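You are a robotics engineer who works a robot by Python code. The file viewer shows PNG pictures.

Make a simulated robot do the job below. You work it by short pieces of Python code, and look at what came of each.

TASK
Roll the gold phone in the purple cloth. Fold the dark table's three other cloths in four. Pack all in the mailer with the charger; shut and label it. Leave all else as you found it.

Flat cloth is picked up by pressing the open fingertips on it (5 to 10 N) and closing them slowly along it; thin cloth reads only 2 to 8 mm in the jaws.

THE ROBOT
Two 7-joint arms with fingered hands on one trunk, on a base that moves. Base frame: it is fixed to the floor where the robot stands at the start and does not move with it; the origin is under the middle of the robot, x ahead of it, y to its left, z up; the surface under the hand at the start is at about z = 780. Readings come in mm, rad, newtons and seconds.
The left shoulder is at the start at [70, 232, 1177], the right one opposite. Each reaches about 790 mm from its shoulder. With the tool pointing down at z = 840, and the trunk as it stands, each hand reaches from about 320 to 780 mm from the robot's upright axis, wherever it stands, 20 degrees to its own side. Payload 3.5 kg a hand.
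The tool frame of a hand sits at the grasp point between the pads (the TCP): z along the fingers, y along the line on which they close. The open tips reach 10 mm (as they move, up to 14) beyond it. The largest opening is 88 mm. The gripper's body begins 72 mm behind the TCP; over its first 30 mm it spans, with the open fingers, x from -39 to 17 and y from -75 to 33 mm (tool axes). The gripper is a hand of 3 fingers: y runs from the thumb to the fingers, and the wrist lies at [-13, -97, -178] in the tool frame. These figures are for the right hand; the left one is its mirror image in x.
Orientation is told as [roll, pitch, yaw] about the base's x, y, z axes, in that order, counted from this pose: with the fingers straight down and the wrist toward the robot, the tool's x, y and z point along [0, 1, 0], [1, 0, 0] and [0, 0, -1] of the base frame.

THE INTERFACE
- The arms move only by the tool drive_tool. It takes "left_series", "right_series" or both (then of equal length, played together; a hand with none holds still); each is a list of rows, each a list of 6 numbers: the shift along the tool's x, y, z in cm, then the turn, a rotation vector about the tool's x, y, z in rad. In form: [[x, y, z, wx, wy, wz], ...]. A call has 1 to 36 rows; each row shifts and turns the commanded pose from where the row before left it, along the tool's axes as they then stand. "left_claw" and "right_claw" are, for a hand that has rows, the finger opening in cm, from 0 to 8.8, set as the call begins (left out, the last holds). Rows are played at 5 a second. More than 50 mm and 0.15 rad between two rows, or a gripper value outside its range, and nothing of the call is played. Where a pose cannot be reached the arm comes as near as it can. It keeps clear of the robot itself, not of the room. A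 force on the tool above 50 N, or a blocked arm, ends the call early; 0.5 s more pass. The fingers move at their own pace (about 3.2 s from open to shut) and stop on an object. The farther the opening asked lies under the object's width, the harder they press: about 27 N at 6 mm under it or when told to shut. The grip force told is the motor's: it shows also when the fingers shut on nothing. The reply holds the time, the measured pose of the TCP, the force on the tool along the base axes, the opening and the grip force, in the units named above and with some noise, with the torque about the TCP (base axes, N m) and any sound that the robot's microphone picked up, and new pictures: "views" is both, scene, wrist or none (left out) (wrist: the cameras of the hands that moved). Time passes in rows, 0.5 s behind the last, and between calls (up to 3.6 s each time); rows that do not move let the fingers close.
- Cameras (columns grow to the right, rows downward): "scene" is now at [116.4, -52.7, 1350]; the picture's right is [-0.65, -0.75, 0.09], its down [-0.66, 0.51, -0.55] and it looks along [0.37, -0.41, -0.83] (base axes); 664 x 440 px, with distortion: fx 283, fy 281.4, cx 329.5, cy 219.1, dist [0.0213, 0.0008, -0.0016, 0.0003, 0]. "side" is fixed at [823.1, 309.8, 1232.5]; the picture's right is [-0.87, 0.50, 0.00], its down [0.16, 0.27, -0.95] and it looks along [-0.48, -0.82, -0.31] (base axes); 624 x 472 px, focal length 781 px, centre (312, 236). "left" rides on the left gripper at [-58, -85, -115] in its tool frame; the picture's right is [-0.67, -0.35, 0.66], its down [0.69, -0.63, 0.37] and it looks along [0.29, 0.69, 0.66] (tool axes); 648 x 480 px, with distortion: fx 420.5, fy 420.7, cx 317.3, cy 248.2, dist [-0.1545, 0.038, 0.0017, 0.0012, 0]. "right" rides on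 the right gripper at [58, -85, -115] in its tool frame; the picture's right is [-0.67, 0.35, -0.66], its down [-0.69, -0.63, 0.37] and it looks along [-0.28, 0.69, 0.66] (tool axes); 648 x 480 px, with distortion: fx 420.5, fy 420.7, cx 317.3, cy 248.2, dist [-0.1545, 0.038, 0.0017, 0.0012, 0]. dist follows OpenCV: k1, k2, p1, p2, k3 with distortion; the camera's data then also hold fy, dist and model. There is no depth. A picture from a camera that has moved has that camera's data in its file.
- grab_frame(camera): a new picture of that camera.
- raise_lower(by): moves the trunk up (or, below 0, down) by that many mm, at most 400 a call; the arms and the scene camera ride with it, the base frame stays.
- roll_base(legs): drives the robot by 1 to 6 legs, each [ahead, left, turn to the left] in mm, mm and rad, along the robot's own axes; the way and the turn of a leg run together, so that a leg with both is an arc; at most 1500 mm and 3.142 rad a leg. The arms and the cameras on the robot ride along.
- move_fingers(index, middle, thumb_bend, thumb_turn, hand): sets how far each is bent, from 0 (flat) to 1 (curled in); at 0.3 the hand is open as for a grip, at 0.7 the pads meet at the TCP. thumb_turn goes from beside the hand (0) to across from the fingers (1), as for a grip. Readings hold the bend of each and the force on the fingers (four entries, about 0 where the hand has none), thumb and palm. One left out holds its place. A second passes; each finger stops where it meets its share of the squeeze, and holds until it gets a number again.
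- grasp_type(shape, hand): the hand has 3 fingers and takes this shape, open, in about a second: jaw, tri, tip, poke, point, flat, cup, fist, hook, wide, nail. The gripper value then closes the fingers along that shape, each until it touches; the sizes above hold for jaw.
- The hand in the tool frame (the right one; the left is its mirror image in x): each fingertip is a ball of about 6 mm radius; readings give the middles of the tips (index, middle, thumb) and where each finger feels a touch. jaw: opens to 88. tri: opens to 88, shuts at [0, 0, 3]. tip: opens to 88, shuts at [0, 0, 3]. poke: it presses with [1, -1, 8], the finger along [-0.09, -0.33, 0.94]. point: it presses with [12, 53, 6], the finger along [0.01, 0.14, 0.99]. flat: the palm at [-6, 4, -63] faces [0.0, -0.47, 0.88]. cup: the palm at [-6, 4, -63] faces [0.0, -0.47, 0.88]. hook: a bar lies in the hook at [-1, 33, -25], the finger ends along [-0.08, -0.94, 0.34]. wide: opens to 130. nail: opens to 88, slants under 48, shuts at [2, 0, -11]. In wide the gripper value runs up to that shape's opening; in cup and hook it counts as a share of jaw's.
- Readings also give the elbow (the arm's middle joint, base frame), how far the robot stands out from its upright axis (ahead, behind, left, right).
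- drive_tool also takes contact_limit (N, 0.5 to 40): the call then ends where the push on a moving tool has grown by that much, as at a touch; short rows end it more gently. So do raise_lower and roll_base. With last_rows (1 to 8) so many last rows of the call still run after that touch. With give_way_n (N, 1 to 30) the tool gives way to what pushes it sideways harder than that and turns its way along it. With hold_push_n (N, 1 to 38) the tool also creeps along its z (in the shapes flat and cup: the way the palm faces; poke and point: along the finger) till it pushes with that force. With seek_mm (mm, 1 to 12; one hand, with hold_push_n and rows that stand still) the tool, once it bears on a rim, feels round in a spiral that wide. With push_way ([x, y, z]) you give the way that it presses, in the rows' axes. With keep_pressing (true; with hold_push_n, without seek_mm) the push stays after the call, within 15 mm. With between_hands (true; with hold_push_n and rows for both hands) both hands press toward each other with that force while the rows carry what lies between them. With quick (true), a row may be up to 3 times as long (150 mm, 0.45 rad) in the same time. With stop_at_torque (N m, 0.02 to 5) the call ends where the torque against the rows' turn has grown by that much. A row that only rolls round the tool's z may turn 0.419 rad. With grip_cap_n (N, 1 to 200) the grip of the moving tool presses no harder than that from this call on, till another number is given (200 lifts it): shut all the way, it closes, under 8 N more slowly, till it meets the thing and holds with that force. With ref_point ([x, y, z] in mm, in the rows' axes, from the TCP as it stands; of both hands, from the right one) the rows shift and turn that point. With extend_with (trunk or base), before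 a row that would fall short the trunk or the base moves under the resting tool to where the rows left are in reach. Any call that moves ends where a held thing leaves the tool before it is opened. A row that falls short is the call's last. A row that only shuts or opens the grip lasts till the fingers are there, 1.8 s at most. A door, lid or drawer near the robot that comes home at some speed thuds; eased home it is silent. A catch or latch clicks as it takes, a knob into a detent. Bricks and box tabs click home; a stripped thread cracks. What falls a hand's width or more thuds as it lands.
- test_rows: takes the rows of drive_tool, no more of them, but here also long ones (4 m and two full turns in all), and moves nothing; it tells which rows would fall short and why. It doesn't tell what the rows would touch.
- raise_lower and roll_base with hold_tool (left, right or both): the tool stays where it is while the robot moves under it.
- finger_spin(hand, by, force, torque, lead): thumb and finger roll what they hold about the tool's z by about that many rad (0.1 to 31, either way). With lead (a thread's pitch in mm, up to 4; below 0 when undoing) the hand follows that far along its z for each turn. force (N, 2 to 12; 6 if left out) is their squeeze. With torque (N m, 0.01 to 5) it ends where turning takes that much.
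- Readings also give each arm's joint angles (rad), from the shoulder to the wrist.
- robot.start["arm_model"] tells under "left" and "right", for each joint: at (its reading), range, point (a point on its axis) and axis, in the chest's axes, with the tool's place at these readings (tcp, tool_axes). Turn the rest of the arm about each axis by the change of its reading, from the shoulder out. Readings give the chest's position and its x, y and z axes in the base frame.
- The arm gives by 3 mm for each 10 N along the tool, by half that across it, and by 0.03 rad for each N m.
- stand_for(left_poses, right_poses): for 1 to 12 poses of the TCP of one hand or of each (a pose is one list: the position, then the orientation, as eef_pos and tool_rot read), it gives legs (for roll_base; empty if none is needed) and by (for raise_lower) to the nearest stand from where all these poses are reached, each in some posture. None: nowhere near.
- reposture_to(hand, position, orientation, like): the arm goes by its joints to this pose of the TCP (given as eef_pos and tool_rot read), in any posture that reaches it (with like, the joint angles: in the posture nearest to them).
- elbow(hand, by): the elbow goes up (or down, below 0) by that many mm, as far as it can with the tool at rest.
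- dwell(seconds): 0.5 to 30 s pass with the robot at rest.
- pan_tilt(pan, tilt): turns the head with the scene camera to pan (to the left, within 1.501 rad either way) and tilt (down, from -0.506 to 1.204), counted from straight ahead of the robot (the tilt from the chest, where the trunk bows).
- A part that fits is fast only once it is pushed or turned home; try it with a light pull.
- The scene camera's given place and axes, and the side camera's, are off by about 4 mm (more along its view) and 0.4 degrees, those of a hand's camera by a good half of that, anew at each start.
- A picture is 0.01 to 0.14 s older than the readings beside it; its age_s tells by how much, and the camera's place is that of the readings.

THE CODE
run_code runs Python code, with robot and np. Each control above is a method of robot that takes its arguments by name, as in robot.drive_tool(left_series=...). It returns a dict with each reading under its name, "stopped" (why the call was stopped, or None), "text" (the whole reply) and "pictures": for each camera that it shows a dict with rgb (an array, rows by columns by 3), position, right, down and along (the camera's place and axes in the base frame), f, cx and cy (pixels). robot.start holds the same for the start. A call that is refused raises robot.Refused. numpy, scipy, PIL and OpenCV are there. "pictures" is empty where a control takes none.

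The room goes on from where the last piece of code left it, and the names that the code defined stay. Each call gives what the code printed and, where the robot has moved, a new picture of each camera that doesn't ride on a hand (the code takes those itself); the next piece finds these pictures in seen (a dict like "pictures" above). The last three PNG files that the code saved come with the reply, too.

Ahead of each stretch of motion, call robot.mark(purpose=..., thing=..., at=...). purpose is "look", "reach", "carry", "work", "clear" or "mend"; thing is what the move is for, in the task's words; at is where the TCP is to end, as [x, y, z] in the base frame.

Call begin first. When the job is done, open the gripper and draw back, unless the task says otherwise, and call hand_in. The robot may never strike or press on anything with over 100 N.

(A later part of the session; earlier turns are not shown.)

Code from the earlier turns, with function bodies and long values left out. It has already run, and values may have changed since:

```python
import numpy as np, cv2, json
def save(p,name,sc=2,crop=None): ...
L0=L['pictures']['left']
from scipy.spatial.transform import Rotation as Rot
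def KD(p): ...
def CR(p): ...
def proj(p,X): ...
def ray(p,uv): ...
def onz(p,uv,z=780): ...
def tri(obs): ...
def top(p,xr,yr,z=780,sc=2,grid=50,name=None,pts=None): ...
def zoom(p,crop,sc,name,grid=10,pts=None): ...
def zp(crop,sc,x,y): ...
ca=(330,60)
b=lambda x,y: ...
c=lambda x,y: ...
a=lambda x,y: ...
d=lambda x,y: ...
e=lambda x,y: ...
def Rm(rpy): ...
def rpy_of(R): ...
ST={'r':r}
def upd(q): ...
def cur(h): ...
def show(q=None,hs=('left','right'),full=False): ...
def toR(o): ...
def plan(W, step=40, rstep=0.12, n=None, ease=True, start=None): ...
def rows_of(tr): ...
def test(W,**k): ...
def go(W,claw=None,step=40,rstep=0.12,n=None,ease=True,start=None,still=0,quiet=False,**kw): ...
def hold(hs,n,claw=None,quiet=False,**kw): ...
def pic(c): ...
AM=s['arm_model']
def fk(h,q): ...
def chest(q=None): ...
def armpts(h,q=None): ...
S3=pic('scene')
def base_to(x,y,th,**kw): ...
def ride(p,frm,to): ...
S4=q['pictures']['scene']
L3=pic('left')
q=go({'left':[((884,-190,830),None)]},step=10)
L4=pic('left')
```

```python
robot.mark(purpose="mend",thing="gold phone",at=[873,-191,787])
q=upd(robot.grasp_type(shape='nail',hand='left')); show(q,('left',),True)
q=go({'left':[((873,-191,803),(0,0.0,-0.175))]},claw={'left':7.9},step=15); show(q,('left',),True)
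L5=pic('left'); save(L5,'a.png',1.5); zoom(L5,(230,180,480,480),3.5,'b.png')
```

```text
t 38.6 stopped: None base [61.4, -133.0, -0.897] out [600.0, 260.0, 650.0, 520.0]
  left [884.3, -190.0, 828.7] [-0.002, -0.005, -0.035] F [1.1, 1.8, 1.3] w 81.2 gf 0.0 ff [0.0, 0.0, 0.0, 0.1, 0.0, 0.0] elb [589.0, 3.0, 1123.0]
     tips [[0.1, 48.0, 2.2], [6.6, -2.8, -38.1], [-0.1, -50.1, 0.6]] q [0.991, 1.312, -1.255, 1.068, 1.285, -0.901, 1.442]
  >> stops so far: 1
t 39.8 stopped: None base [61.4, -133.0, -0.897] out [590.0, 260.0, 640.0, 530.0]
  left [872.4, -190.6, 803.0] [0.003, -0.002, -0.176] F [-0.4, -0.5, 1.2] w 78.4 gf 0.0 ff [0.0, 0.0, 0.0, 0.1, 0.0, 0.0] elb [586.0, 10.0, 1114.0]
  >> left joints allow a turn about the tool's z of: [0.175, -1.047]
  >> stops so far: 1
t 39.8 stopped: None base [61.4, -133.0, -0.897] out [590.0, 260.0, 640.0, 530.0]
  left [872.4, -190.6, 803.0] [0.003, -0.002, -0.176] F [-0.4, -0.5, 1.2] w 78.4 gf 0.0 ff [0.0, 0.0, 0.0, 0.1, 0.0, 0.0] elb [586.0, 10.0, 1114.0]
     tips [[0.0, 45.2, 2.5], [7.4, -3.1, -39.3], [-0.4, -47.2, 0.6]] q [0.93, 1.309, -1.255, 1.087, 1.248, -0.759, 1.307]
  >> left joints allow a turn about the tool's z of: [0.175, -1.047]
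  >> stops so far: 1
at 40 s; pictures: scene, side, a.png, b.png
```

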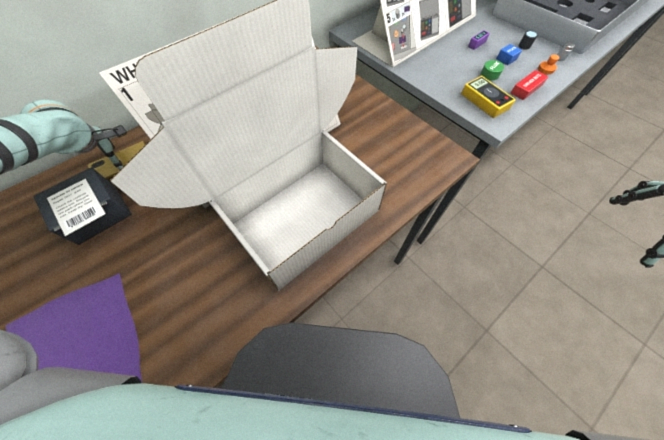

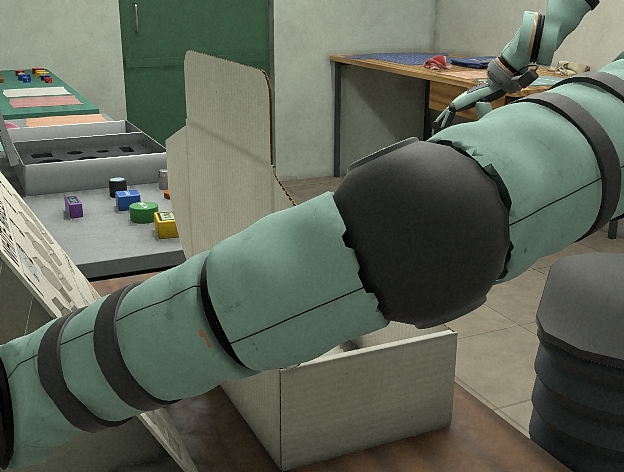

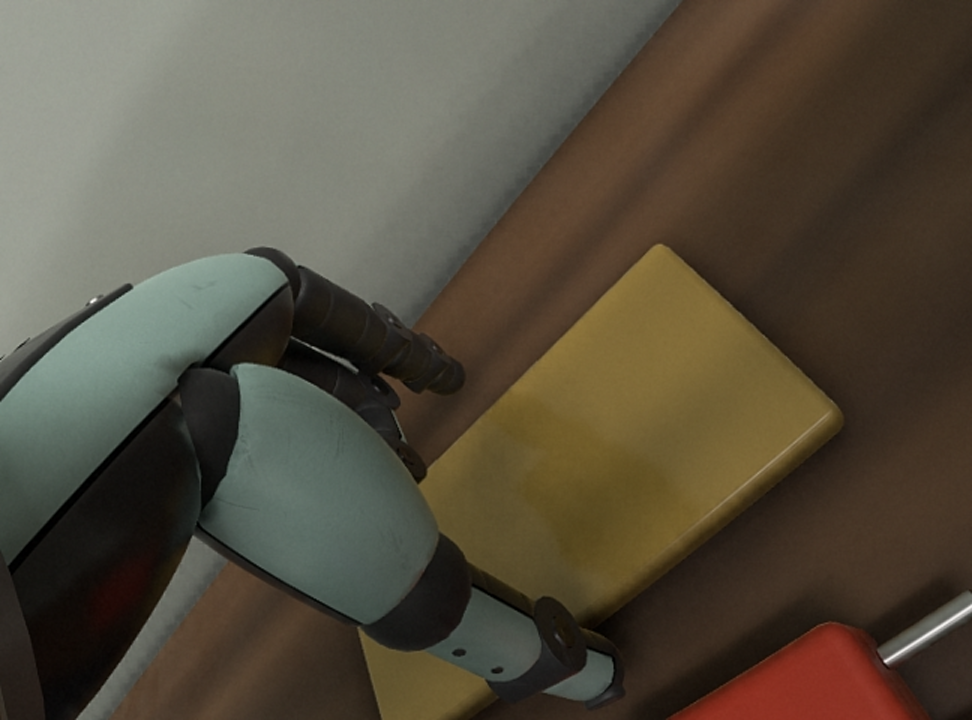

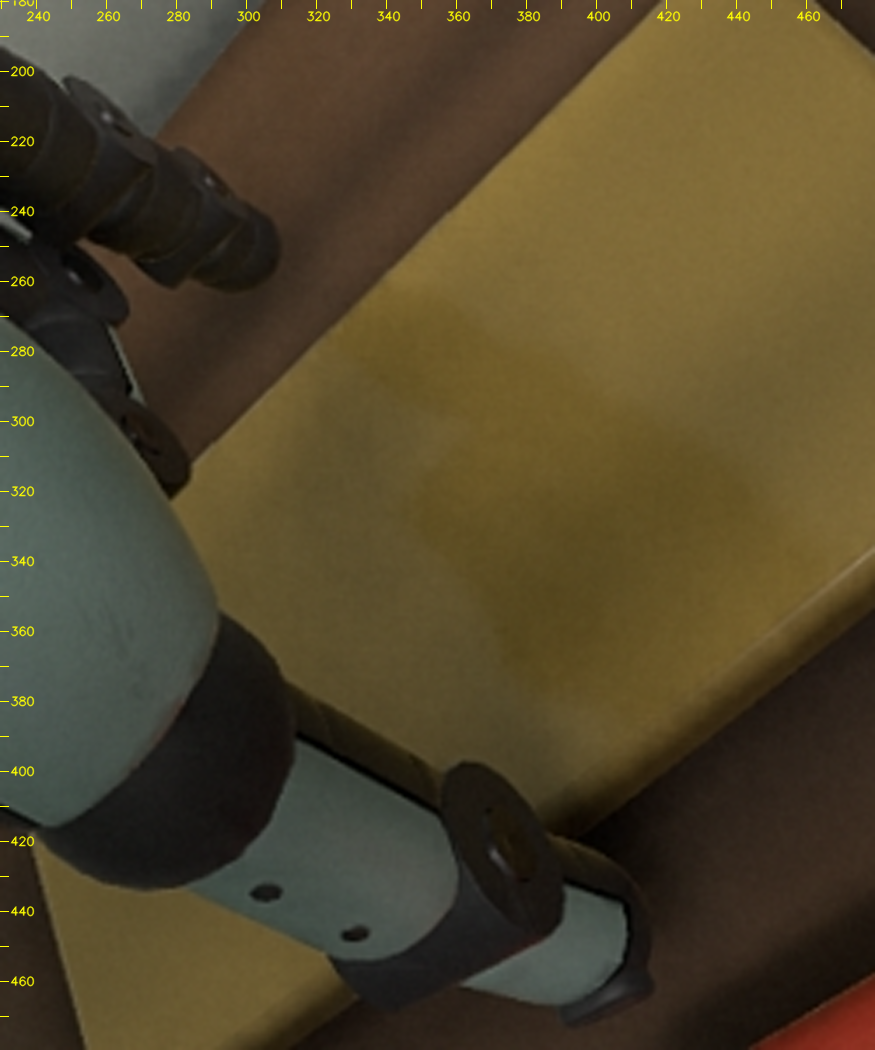

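```python
q=go({'left':[((872.8,-190.6,780),(0,-0.02,-0.175))]},step=5,ease=False,contact_limit=5)
q=hold(('left',),3,hold_push_n=6,keep_pressing=True)
q=hold(('left',),7,claw={'left':5.5},hold_push_n=6,grip_cap_n=7)
save(pic('left'),'a.png',1.5)
p,_=cur('left')
q=go({'left':[(p+[0,0,14],None)]},step=5,ease=False); show(q,('left',),True)
save(pic('left'),'b.png',1.5)
```

```text
t 41.4 stopped: stopped in row 5 (left hand): the force on the tool changed by as much as was asked; the commanded pose now lies on the row's line, as far along as the tool got base [61.4, -133.0, -0.897] out [590.0, 260.0, 640.0, 530.0]
  left [873.1, -190.6, 788.6] [-0.002, -0.012, -0.174] F [1.3, 0.0, 3.7] w 78.4 gf 0.1 ff [0.7, 0.2, 0.0, 0.0, 2.1, 0.0] elb [585.0, 6.0, 1103.0]
  >> left joints allow a turn about the tool's z of: [0.175, -1.047]
  >> stops so far: 1
  >> stopped in row 5 (left hand): the force on the tool changed by as much as was asked; the commanded pose now lies on the row's line, as far along as the tool got
t 42.1 stopped: None base [61.4, -133.0, -0.897] out [590.0, 260.0, 640.0, 530.0]
  left [872.9, -190.7, 788.6] [-0.002, -0.012, -0.174] F [1.5, -0.1, 5.5] w 80.0 gf 0.1 ff [0.8, 0.1, 0.1, 0.0, 3.8, 0.0] elb [585.0, 6.0, 1103.0]
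     tips [[0.0, 45.2, 2.5], [7.4, -3.1, -39.3], [0.4, -45.4, 2.0]] q [0.909, 1.274, -1.251, 1.047, 1.21, -0.721, 1.314]
  >> left joints allow a turn about the tool's z of: [0.175, -1.047]
  >> stops so far: 1
t 44.3 stopped: None base [61.4, -133.0, -0.897] out [600.0, 260.0, 640.0, 530.0]
  left [871.8, -191.0, 787.8] [0.0, -0.009, -0.174] F [-1.2, 1.6, 6.6] w 64.8 gf 7.2 ff [7.9, 0.0, 0.1, 0.1, 15.2, 0.1] elb [585.0, 5.0, 1102.0]
     tips [[0.7, 37.8, -2.1], [8.1, -2.4, -48.7], [-0.1, -37.3, -1.4]] q [0.909, 1.271, -1.251, 1.042, 1.215, -0.723, 1.309]
  >> left joints allow a turn about the tool's z of: [0.175, -1.047]
  >> stops so far: 1
t 45.4 stopped: None base [61.4, -133.0, -0.897] out [600.0, 260.0, 640.0, 520.0]
  left [873.5, -190.9, 799.3] [-0.002, -0.014, -0.175] F [1.9, 1.1, -0.3] w 64.8 gf 7.2 ff [8.2, 0.0, 0.0, 0.0, 8.3, 0.1] elb [585.0, 11.0, 1110.0]
  >> left joints allow a turn about the tool's z of: [0.175, -1.047]
  >> stops so far: 1
t 45.4 stopped: None base [61.4, -133.0, -0.897] out [600.0, 260.0, 640.0, 520.0]
  left [873.5, -190.9, 799.3] [-0.002, -0.014, -0.175] F [1.9, 1.1, -0.3] w 64.8 gf 7.2 ff [8.2, 0.0, 0.0, 0.0, 8.3, 0.1] elb [585.0, 11.0, 1110.0]
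     tips [[0.3, 39.2, -2.3], [8.1, -2.4, -48.7], [-0.3, -36.7, -1.5]] q [0.916, 1.302, -1.243, 1.086, 1.213, -0.745, 1.326]
  >> left joints allow a turn about the tool's z of: [0.175, -1.047]
  >> stops so far: 1
at 45 s; pictures: scene, side, a.png, b.png
```

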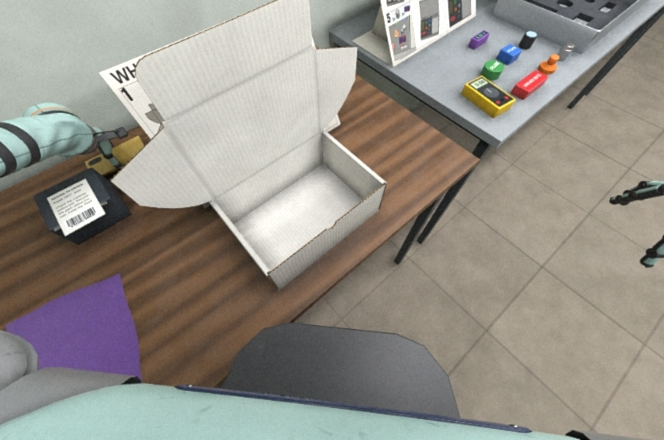

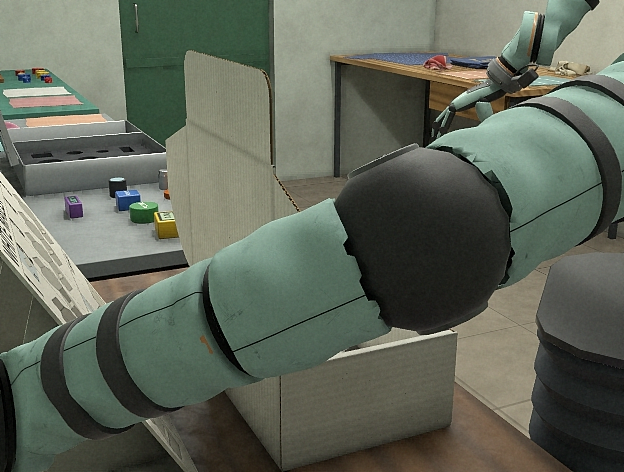

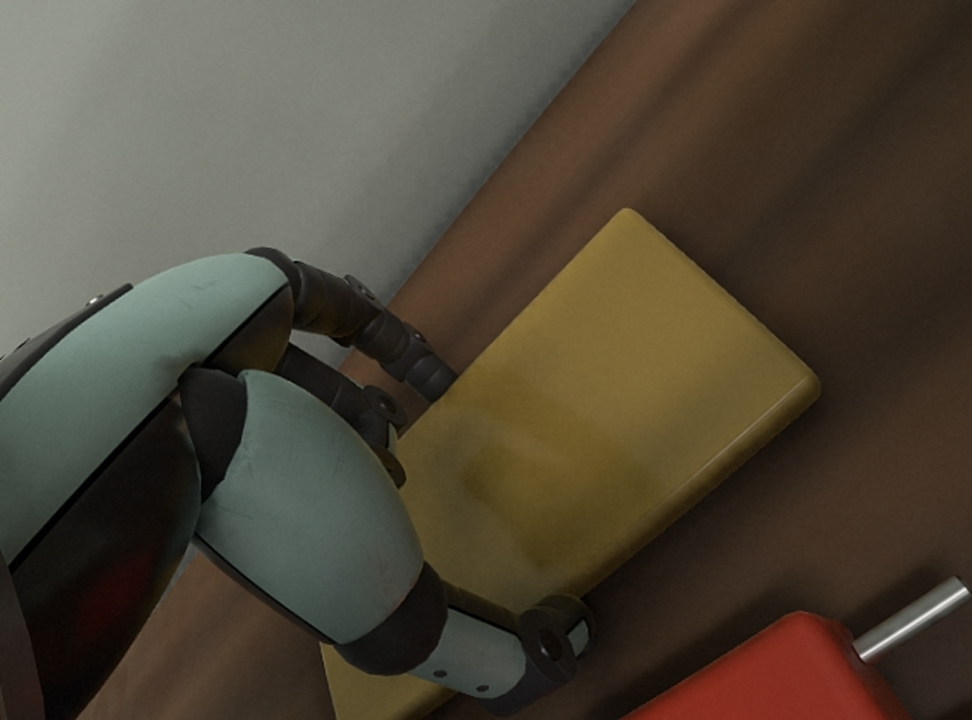

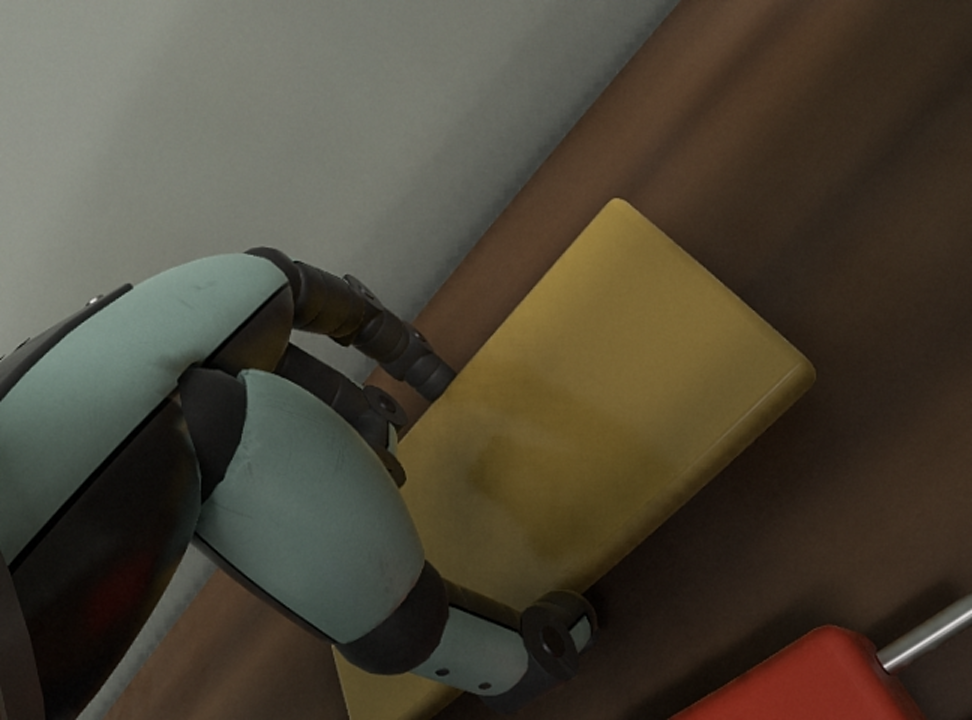

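```python
A=pic('left')
robot.mark(purpose="carry",thing="gold phone",at=[873,-188,822])
p,_=cur('left')
q=go({'left':[(p+[0,2,22],None)]},step=8,ease=False); show(q,('left',),True)
B=pic('left'); save(A,'a.png',1.5); save(B,'b.png',1.5)
```

```text
t 46.4 stopped: None base [61.4, -133.0, -0.897] out [600.0, 260.0, 640.0, 520.0]
  left [873.5, -188.7, 821.0] [-0.002, -0.014, -0.175] F [0.7, 1.9, -0.7] w 64.8 gf 6.7 ff [8.3, 0.1, 0.0, 0.0, 8.2, 0.0] elb [586.0, 19.0, 1124.0]
  >> left joints allow a turn about the tool's z of: [0.175, -1.222]
  >> stops so far: 1
t 46.4 stopped: None base [61.4, -133.0, -0.897] out [600.0, 260.0, 640.0, 520.0]
  left [873.5, -188.7, 821.0] [-0.002, -0.014, -0.175] F [0.7, 1.9, -0.7] w 64.8 gf 6.7 ff [8.3, 0.1, 0.0, 0.0, 8.2, 0.0] elb [586.0, 19.0, 1124.0]
     tips [[0.3, 39.2, -2.3], [8.1, -2.4, -48.7], [-0.3, -36.7, -1.5]] q [0.93, 1.354, -1.229, 1.141, 1.244, -0.787, 1.326]
  >> left joints allow a turn about the tool's z of: [0.175, -1.222]
  >> stops so far: 1
at 46 s; pictures: scene, side, a.png, b.png
```

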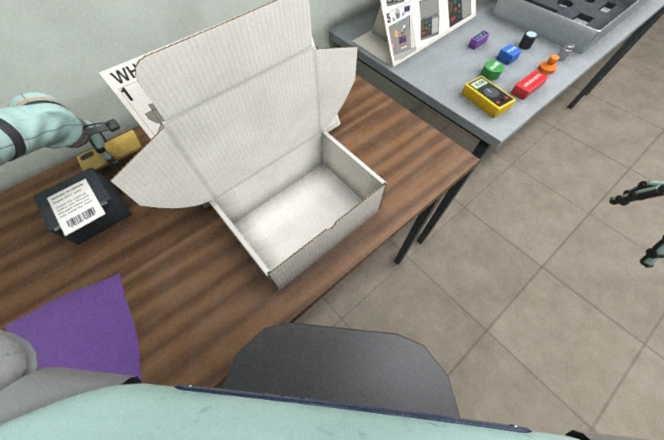

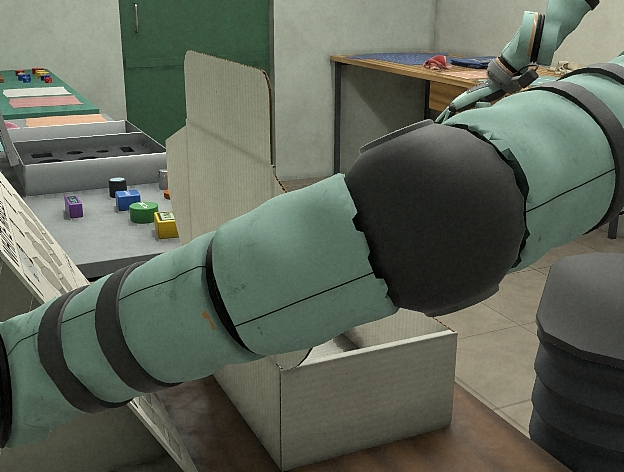

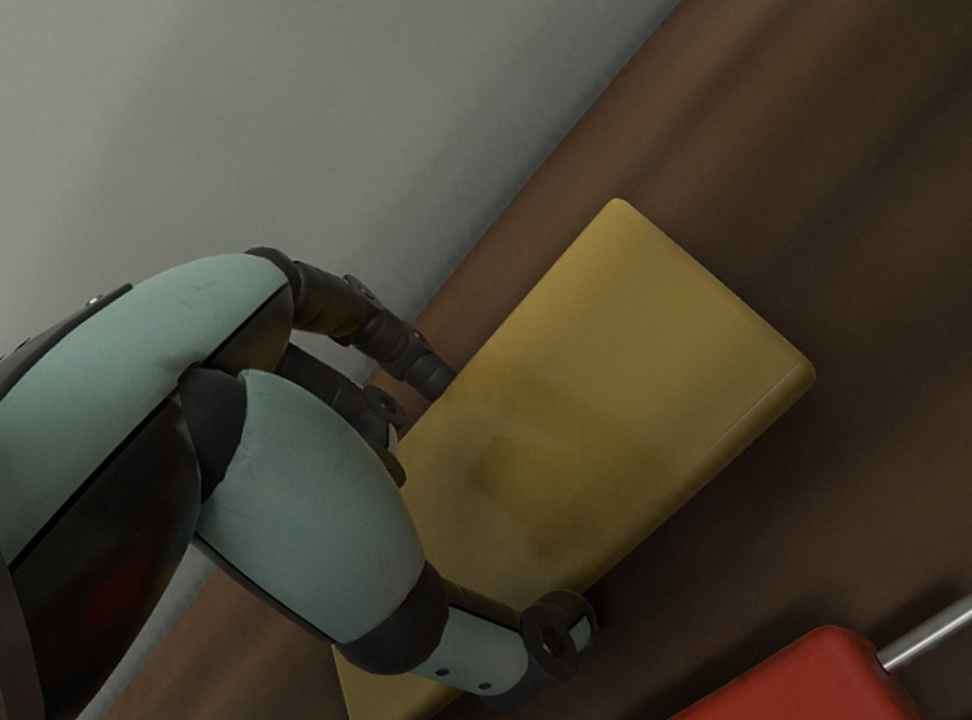

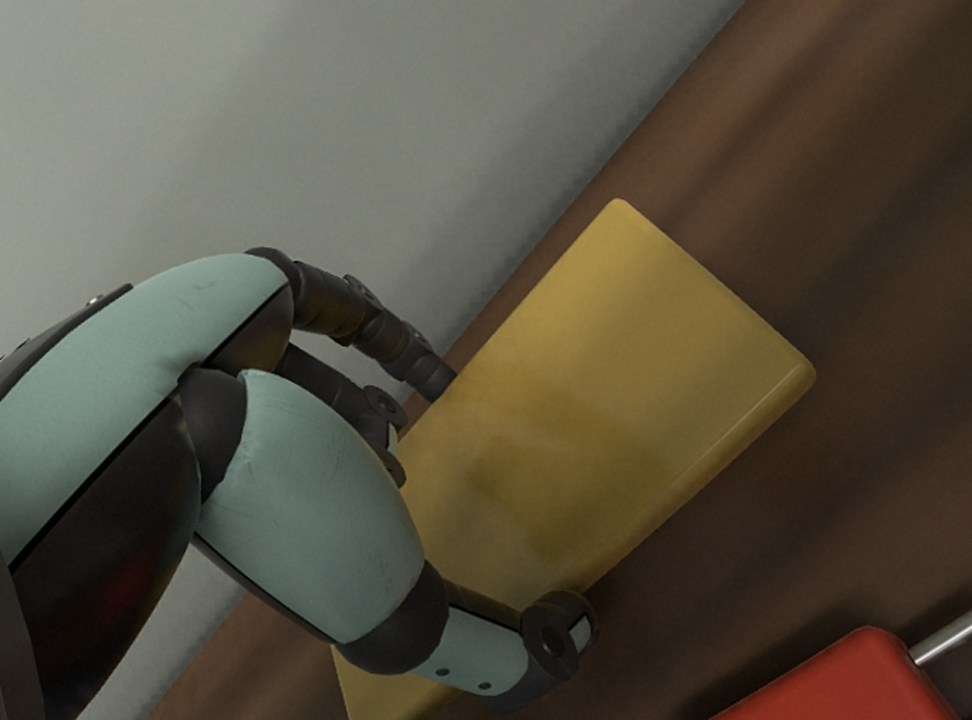

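```python
def mask_of(im,col):
    h=cv2.cvtColor(cv2.GaussianBlur(im,(3,3),0),cv2.COLOR_RGB2HSV).astype(int); H,S,V=h[...,0],h[...,1],h[...,2]
    if col=='purple': m=(H>122)&(H<155)&(S>60)&(V>25)
    if col=='blue': m=(H>100)&(H<118)&(S>85)&(V>60)
    if col=='green': m=(H>45)&(H<72)&(S>75)&(V>30)
    if col=='beige': m=(H>14)&(H<36)&(S>18)&(S<85)&(V>105)
    m=cv2.morphologyEx(m.astype(np.uint8),cv2.MORPH_OPEN,np.ones((3,3),np.uint8))
    return m
def outline(p,col,z=782,xr=(250,1000),yr=(-600,700),eps=6):
    im=top(p,xr,yr,z=z,sc=1,grid=0); m=mask_of(im,col)
    cs,_=cv2.findContours(m,cv2.RETR_EXTERNAL,cv2.CHAIN_APPROX_NONE); c=max(cs,key=cv2.contourArea)
    a=cv2.approxPolyDP(c,eps,True).reshape(-1,2)
    rc=cv2.minAreaRect(c)
    print(col,'area',cv2.contourArea(c),'rect centre',(round(xr[1]-rc[0][1]),round(yr[1]-rc[0][0])),'size',np.round(rc[1]),'ang',round(rc[2],1))
    return np.c_[xr[1]-a[:,1],yr[1]-a[:,0]]
print(outline(S3,'purple').tolist()); print(outline(S4,'purple').tolist())
top(S4,(250,950),(-300,500),sc=1.5,name='a.png')
q=test({'left':[((868,-180,880),None),((760,-30,895),(0,-0.014,-0.22)),((530,75,840),(0,-0.014,-0.287)),((516,79,795),None)]},step=30)
```

```text
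purple area 58800.5 rect centre (472, 87) size [206. 320.] ang 16.6
[[644, 141], [525, 172], [481, 167], [469, 137], [445, 133], [441, 150], [456, 166], [440, 164], [437, 172], [466, 191], [349, 230], [294, 42], [451, -14], [587, -47], [627, 47]]
purple area 61008.0 rect centre (473, 84) size [205. 321.] ang 16.9
[[645, 137], [562, 154], [349, 227], [295, 39], [465, -21], [590, -50], [629, 47]]
23 rows: every row is in reach
left fingertips at the last pose, as now bent (base frame): [[552.0, 67.0, 797.0], [515.0, 87.0, 844.0], [479.0, 88.0, 795.0]]
at 46 s; pictures: scene, side, a.png
```

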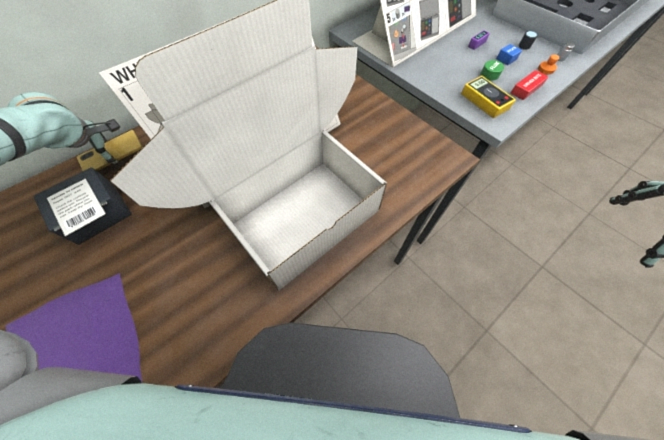

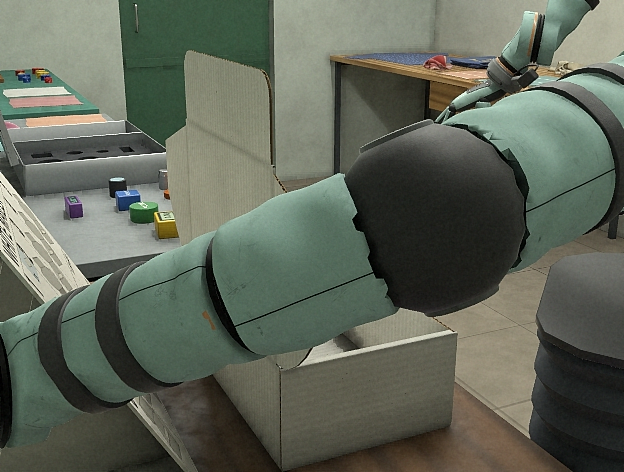

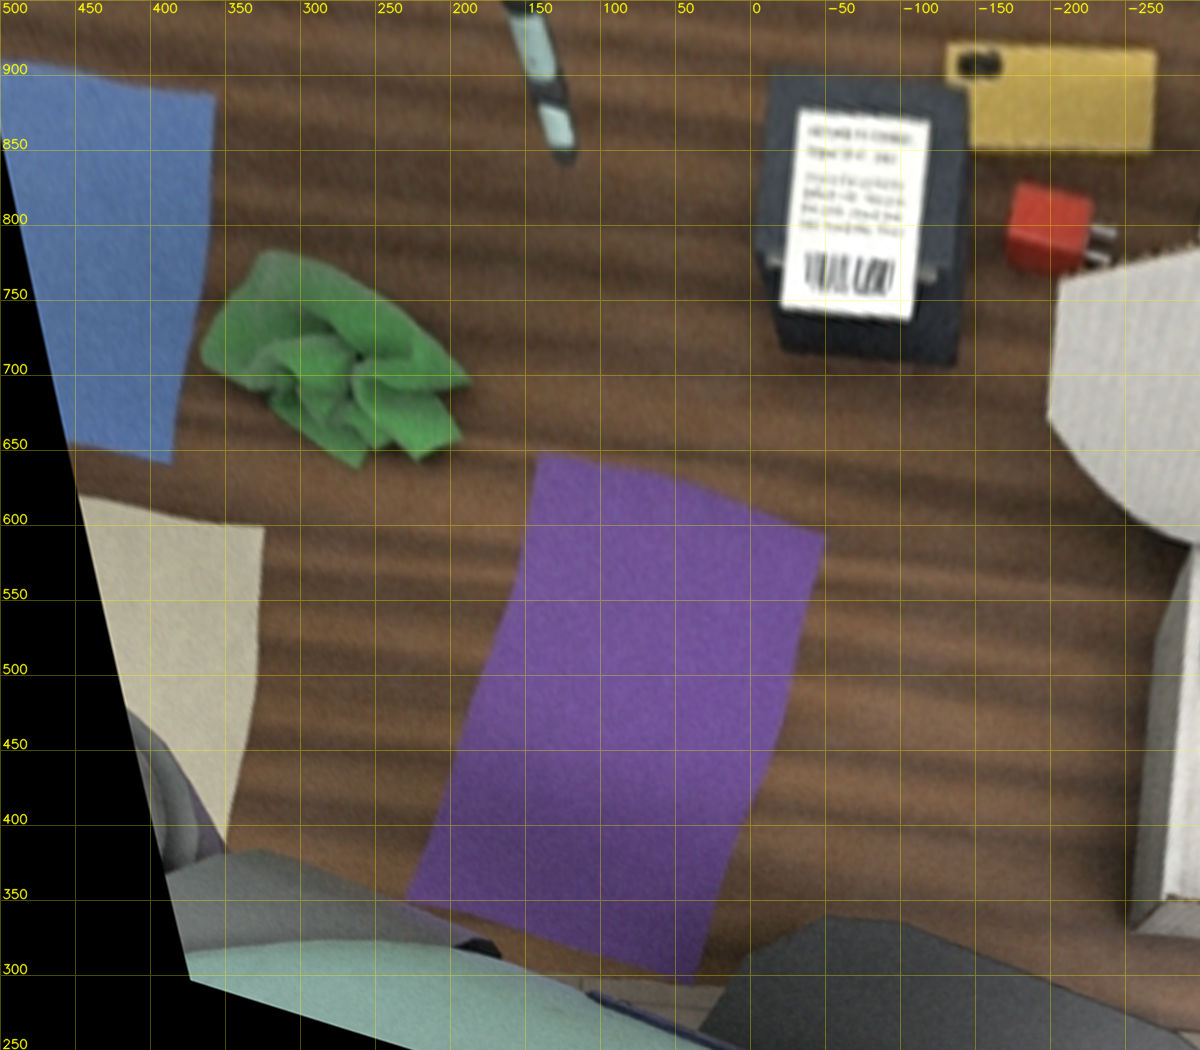

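```python
robot.mark(purpose="carry",thing="gold phone",at=[517,72,791])
q=go({'left':[((872,-186,882),None),((750,-20,895),(0,-0.014,-0.22)),((545,66,845),(0,-0.014,-0.29)),((517,72,803),None)]},step=30)
L6=pic('left'); save(L6,'a.png',1.5); top(L6,(400,700),(-100,250),z=782,sc=3,grid=25,name='b.png')
```

```text
t 51.3 stopped: None base [61.4, -133.0, -0.897] out [420.0, 260.0, 590.0, 530.0]
  left [515.8, 71.8, 803.6] [0.003, -0.014, -0.286] F [-0.4, 1.4, -1.4] w 64.8 gf 7.4 ff [8.0, 0.0, 0.1, 0.0, 8.1, 0.1] elb [494.0, 168.0, 1254.0]
  >> left joints allow a turn about the tool's z of: [0.524, 0.0]
  >> stops so far: 1
at 51 s; pictures: scene, side, a.png, b.png
```

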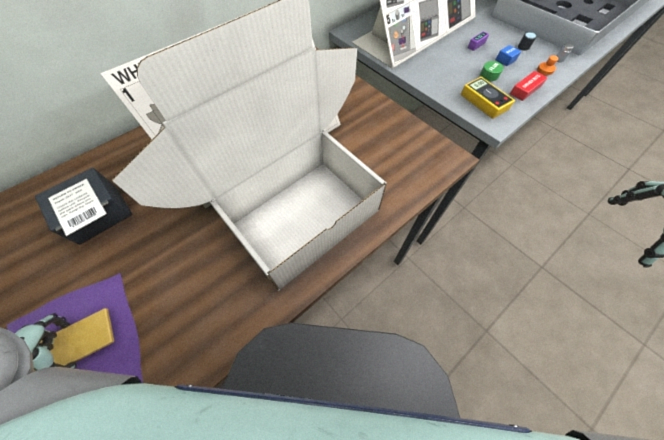

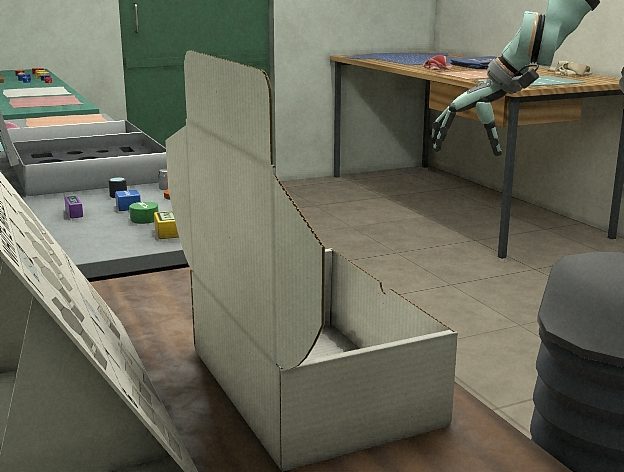

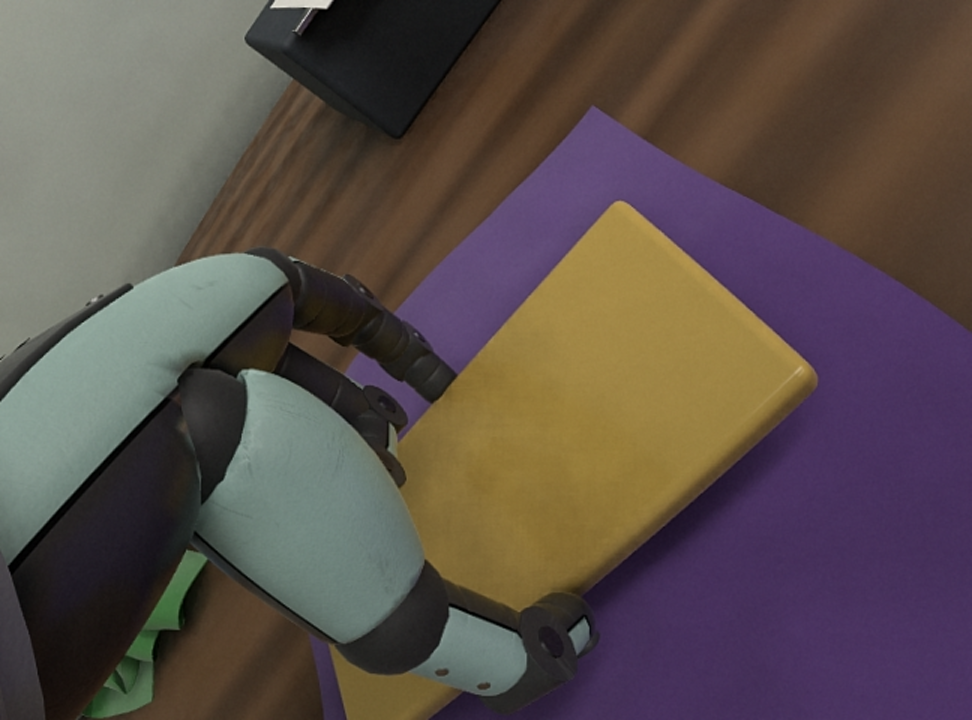

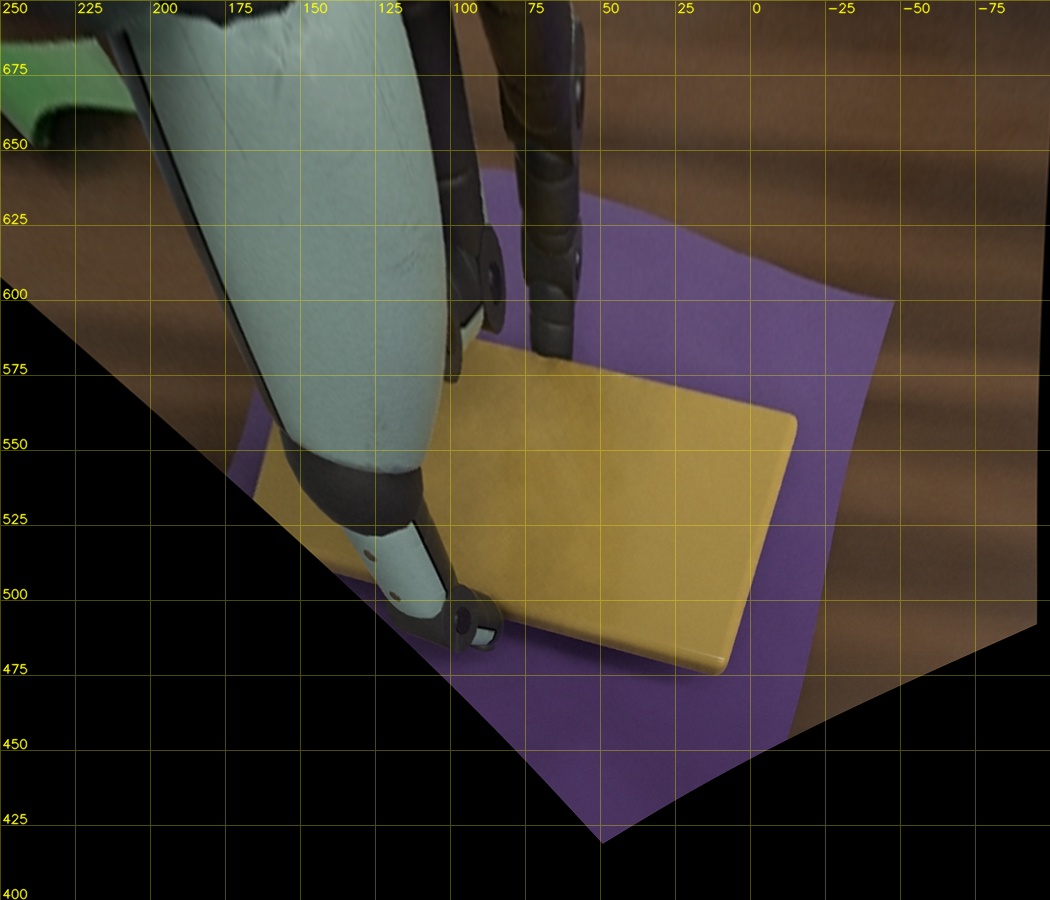

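```python
q=go({'left':[((519,72,790.5),None)]},step=5,ease=False,contact_limit=5)
robot.mark(purpose="clear",thing="gold phone",at=[575,115,860])
q=hold(('left',),2,claw={'left':7.8},grip_cap_n=200)
q=go({'left':[((520,72,825),None),((585,120,870),(0,0,-0.45))]})
robot.mark(purpose="reach",thing="purple cloth",at=[585,120,870])
q=upd(robot.grasp_type(shape='jaw',hand='left'))
q=base_to(-10,120,-0.2,hold_tool='left')
S6=q['pictures']['scene']; top(S6,(250,750),(-200,400),sc=2,name='a.png')
```

```text
t 51.9 stopped: None base [61.4, -133.0, -0.897] out [420.0, 260.0, 590.0, 530.0]
  left [518.1, 71.3, 799.9] [0.004, -0.012, -0.286] F [0.0, 0.5, 0.2] w 64.8 gf 6.8 ff [8.1, 0.0, 0.1, 0.0, 8.1, 0.0] elb [498.0, 165.0, 1251.0]
  >> left hand out of reach, approached as far as the arm can: row 2 (row 2: joint 3, 7 at its end (1 is at the shoulder); short by 6.0 mm and 0.0 rad)
  >> left joints allow a turn about the tool's z of: [0.524, 0.0]
  >> stops so far: 1
t 53.5 stopped: None base [61.4, -133.0, -0.897] out [420.0, 260.0, 590.0, 530.0]
  left [517.9, 71.3, 800.6] [0.005, -0.012, -0.286] F [0.2, 0.4, 1.5] w 76.8 gf 0.1 ff [0.0, 0.1, 0.1, 0.0, 0.1, 0.0] elb [498.0, 165.0, 1251.0]
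     tips [[0.5, 44.9, 2.7], [7.7, -2.8, -39.8], [-0.5, -45.8, 3.8]] q [1.042, 2.032, -2.578, 2.381, -0.48, -1.117, 3.016]
  >> left joints allow a turn about the tool's z of: [0.524, 0.0]
  >> stops so far: 1
t 55.3 stopped: None base [61.4, -133.0, -0.897] out [420.0, 260.0, 600.0, 520.0]
  left [584.9, 118.9, 868.9] [-0.003, 0.002, -0.454] F [0.1, 0.6, -0.2] w 76.8 gf 0.1 ff [0.0, 0.0, 0.1, 0.1, 0.0, 0.0] elb [380.0, 213.0, 1305.0]
  >> left joints allow a turn about the tool's z of: [0.0, 0.0]
  >> stops so far: 1
t 58.3 stopped: None base [61.5, -74.7, -0.742] out [420.0, 250.0, 560.0, 530.0]
  left [584.6, 117.5, 868.9] [0.002, 0.003, -0.457] F [0.9, 0.8, 2.0] w 87.0 gf 0.1 ff [0.0, 0.0, 0.0, 0.0, 0.0, 0.1] elb [425.0, 274.0, 1306.0]
  right [48.1, -612.7, 966.9] [0.002, 0.003, -0.744] F [-1.3, 1.0, -0.2] w 87.6 gf 0.0 ff [0.0, 0.0, 0.0, 0.0, 0.0, 0.0] elb [-189.0, -457.0, 1367.0]
  >> stops so far: 1
  >> cut short: leg 1
at 58 s; pictures: scene, side, a.png
```

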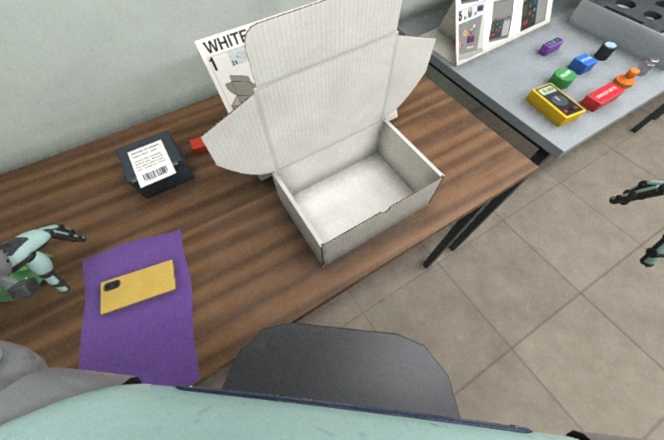

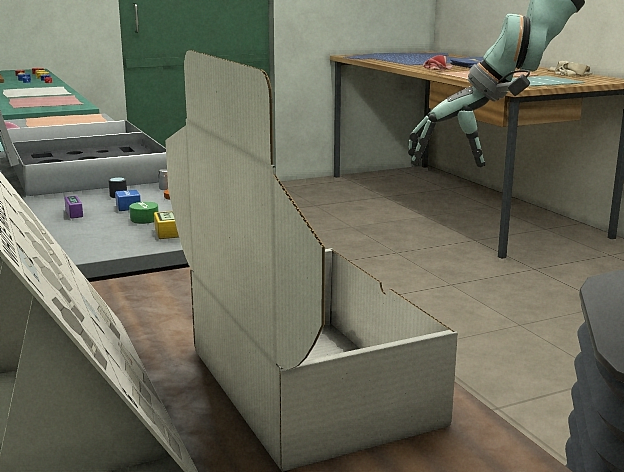

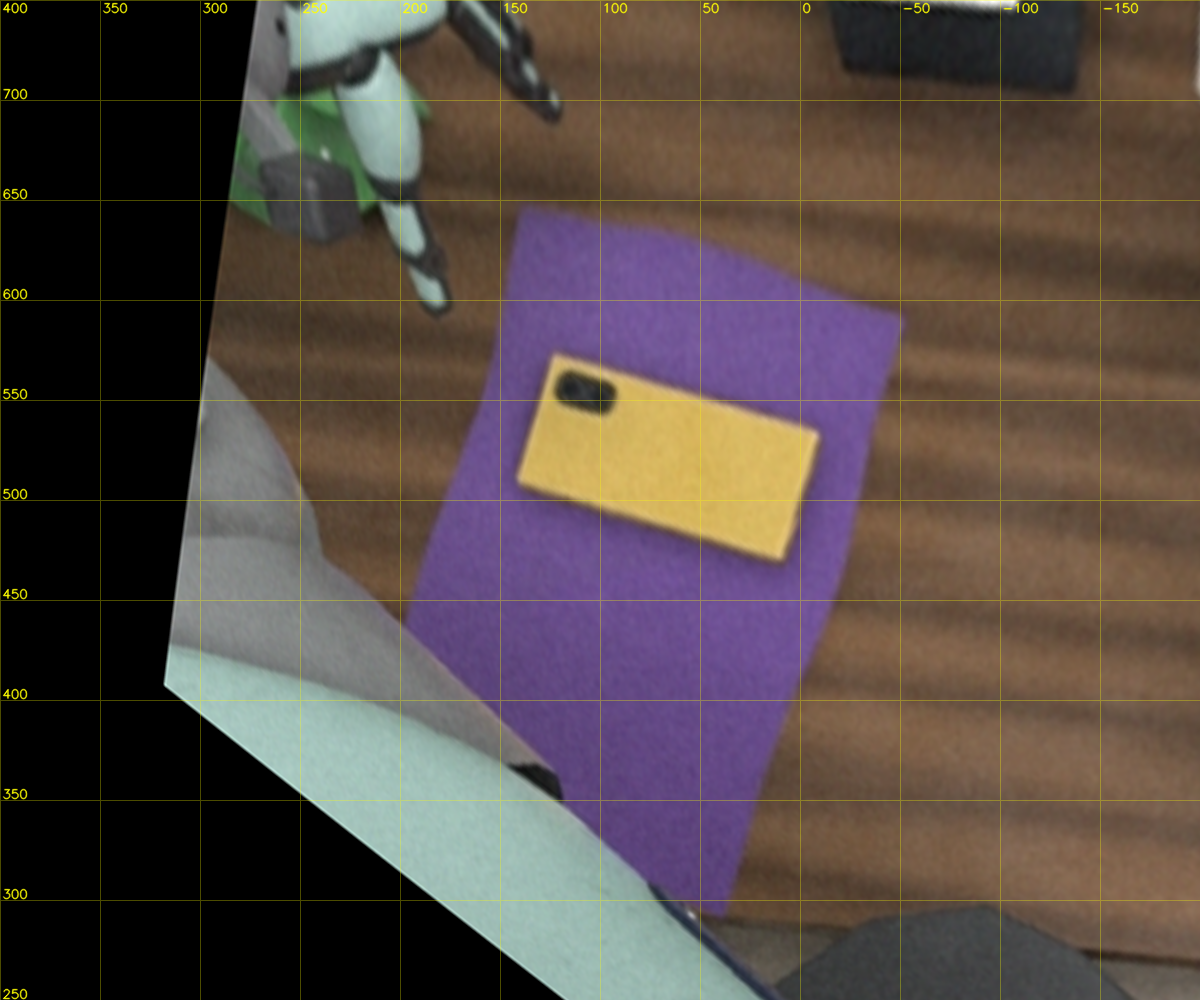

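```python
from scipy.optimize import least_squares
def chest_at(b):
    c,C=chest(); b0=ST['r']['robot x, y, heading']
    Rz=Rot.from_euler('z',b[2]-b0[2]).as_matrix()
    return ride(c,b0,b),Rz@C
def ik(h,p,R,q0,b=None,ez=None,dz=0,w=0.02):
    c,C=chest_at(b) if b is not None else chest(); c=c+[0,0,dz]
    pl=C.T@(np.array(p,float)-c); Rl=C.T@toR(R); rg=np.array(AM[h]['range']); q0=np.array(q0,float)
    def f(q):
        pp,RR,pts,_=fk(h,q)
        e=[(pp-pl)/10,Rot.from_matrix(Rl.T@RR).as_rotvec()*30,w*(q-q0)]
        if ez is not None: e.append([((C@pts[3]+c)[2]-ez)/50])
        return np.concatenate(e)
    o=least_squares(f,np.clip(q0,rg[:,0]+1e-3,rg[:,1]-1e-3),bounds=(rg[:,0],rg[:,1]))
    pp,RR,pts,_=fk(h,o.x)
    mg=np.minimum(o.x-rg[:,0],rg[:,1]-o.x)
    return dict(q=o.x.round(2),err=round(float(np.linalg.norm(pp-pl)),1),rerr=round(Rot.from_matrix(Rl.T@RR).magnitude(),3),elb=(C@pts[3]+c).round(),wr=(C@pts[5]+c).round(),mg=round(mg.min(),2),j=int(mg.argmin())+1)
qL=ST['r']['left_joint angles']; print(qL)
p,Rr=cur('left')
for ez in (1305,1260,1220,1180,1140,1100):
    print(ez,ik('left',p,Rr,qL,ez=ez))
for ez in (1250,1150,1050):
    print(ez,ik('left',p,Rr,[1.19,0.53,-1.43,1.72,0.87,-1.52,1.99],b=(-10,120,-0.2),ez=ez))
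```

```text
[0.658, 2.225, -1.618, 2.351, -0.215, -0.457, 2.405]
1305 {'q': array([ 0.61,  2.22, -1.57,  2.35, -0.2 , -0.47,  2.42]), 'err': 0.0, 'rerr': 0.0, 'elb': array([ 429.,  273., 1305.]), 'wr': array([ 504.,  171., 1047.]), 'mg': np.float64(0.16), 'j': 4}
1260 {'q': array([ 1.45,  2.32, -2.25,  2.33,  0.36, -0.45,  1.62]), 'err': 0.0, 'rerr': 0.0, 'elb': array([ 383.,  321., 1260.]), 'wr': array([ 504.,  171., 1047.]), 'mg': np.float64(0.18), 'j': 4}
1220 {'q': array([ 1.77,  2.46, -2.44,  2.32,  0.7 , -0.54,  1.19]), 'err': 0.0, 'rerr': 0.0, 'elb': array([ 350.,  342., 1220.]), 'wr': array([ 504.,  171., 1047.]), 'mg': np.float64(0.11), 'j': 2}
1180 {'q': array([ 1.93,  2.57, -2.51,  2.31,  0.88, -0.65,  0.98]), 'err': 0.4, 'rerr': 0.0, 'elb': array([ 328.,  349., 1187.]), 'wr': array([ 504.,  171., 1047.]), 'mg': np.float64(0.0), 'j': 2}
1140 {'q': array([ 1.95,  2.57, -2.52,  2.3 ,  0.88, -0.66,  0.97]), 'err': 2.3, 'rerr': 0.003, 'elb': array([ 329.,  349., 1185.]), 'wr': array([ 505.,  169., 1046.]), 'mg': np.float64(0.0), 'j': 2}
1100 {'q': array([ 1.97,  2.57, -2.53,  2.3 ,  0.89, -0.67,  0.97]), 'err': 4.2, 'rerr': 0.005, 'elb': array([ 331.,  349., 1182.]), 'wr': array([ 506.,  168., 1045.]), 'mg': np.float64(0.0), 'j': 2}
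1250 {'q': array([ 1.93,  0.7 , -2.25,  1.6 ,  1.06, -0.52,  1.77]), 'err': 0.0, 'rerr': 0.0, 'elb': array([ 398.,  345., 1250.]), 'wr': array([ 504.,  171., 1047.]), 'mg': np.float64(0.31), 'j': 3}
1150 {'q': array([ 1.48,  0.85, -1.57,  1.61,  1.16, -0.98,  1.41]), 'err': 0.0, 'rerr': 0.0, 'elb': array([ 397.,  417., 1150.]), 'wr': array([ 504.,  171., 1047.]), 'mg': np.float64(0.91), 'j': 4}
1050 {'q': array([ 1.09,  0.74, -0.99,  1.6 ,  1.11, -1.34,  1.2 ]), 'err': 0.0, 'rerr': 0.0, 'elb': array([ 371.,  426., 1050.]), 'wr': array([ 504.,  171., 1047.]), 'mg': np.float64(0.91), 'j': 4}
at 58 s; pictures: none, as the robot has not moved
```

```python
def bad(q): return bool(q['stopped']) or 'out of reach' in q['text'] or 'cut short' in q['text']
robot.mark(purpose="reach",thing="purple cloth",at=[585,120,870])
q=base_to(-10,120,-0.2,hold_tool='left'); show(q,('left',),True)
S6=q['pictures']['scene']; top(S6,(250,750),(-200,400),sc=2,name='a.png')
```

```text
t 63.2 stopped: None base [-7.5, 119.4, -0.206] out [650.0, 260.0, 450.0, 530.0]
  left [584.6, 113.4, 868.6] [-0.002, 0.005, -0.463] F [-2.0, 1.2, 1.4] w 87.0 gf 0.0 ff [0.0, 0.0, 0.0, 0.1, 0.1, 0.0] elb [383.0, 429.0, 1077.0]
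  right [254.7, -350.6, 966.9] [0.002, 0.003, -0.208] F [-2.0, 1.2, 0.7] w 87.6 gf 0.1 ff [0.0, 0.0, 0.0, 0.0, 0.0, 0.0] elb [-30.0, -337.0, 1367.0]
  >> stops so far: 1
t 63.2 stopped: None base [-7.5, 119.4, -0.206] out [650.0, 260.0, 450.0, 530.0]
  left [584.6, 113.4, 868.6] [-0.002, 0.005, -0.463] F [-2.0, 1.2, 1.4] w 87.0 gf 0.0 ff [0.0, 0.0, 0.0, 0.1, 0.1, 0.0] elb [383.0, 429.0, 1077.0]
     tips [[-5.8, 45.9, 3.0], [8.4, 50.1, 3.0], [-0.7, -49.8, 1.5]] q [1.182, 0.805, -1.126, 1.63, 1.133, -1.255, 1.272]
  >> stops so far: 1
at 63 s; pictures: scene, side, a.png
```

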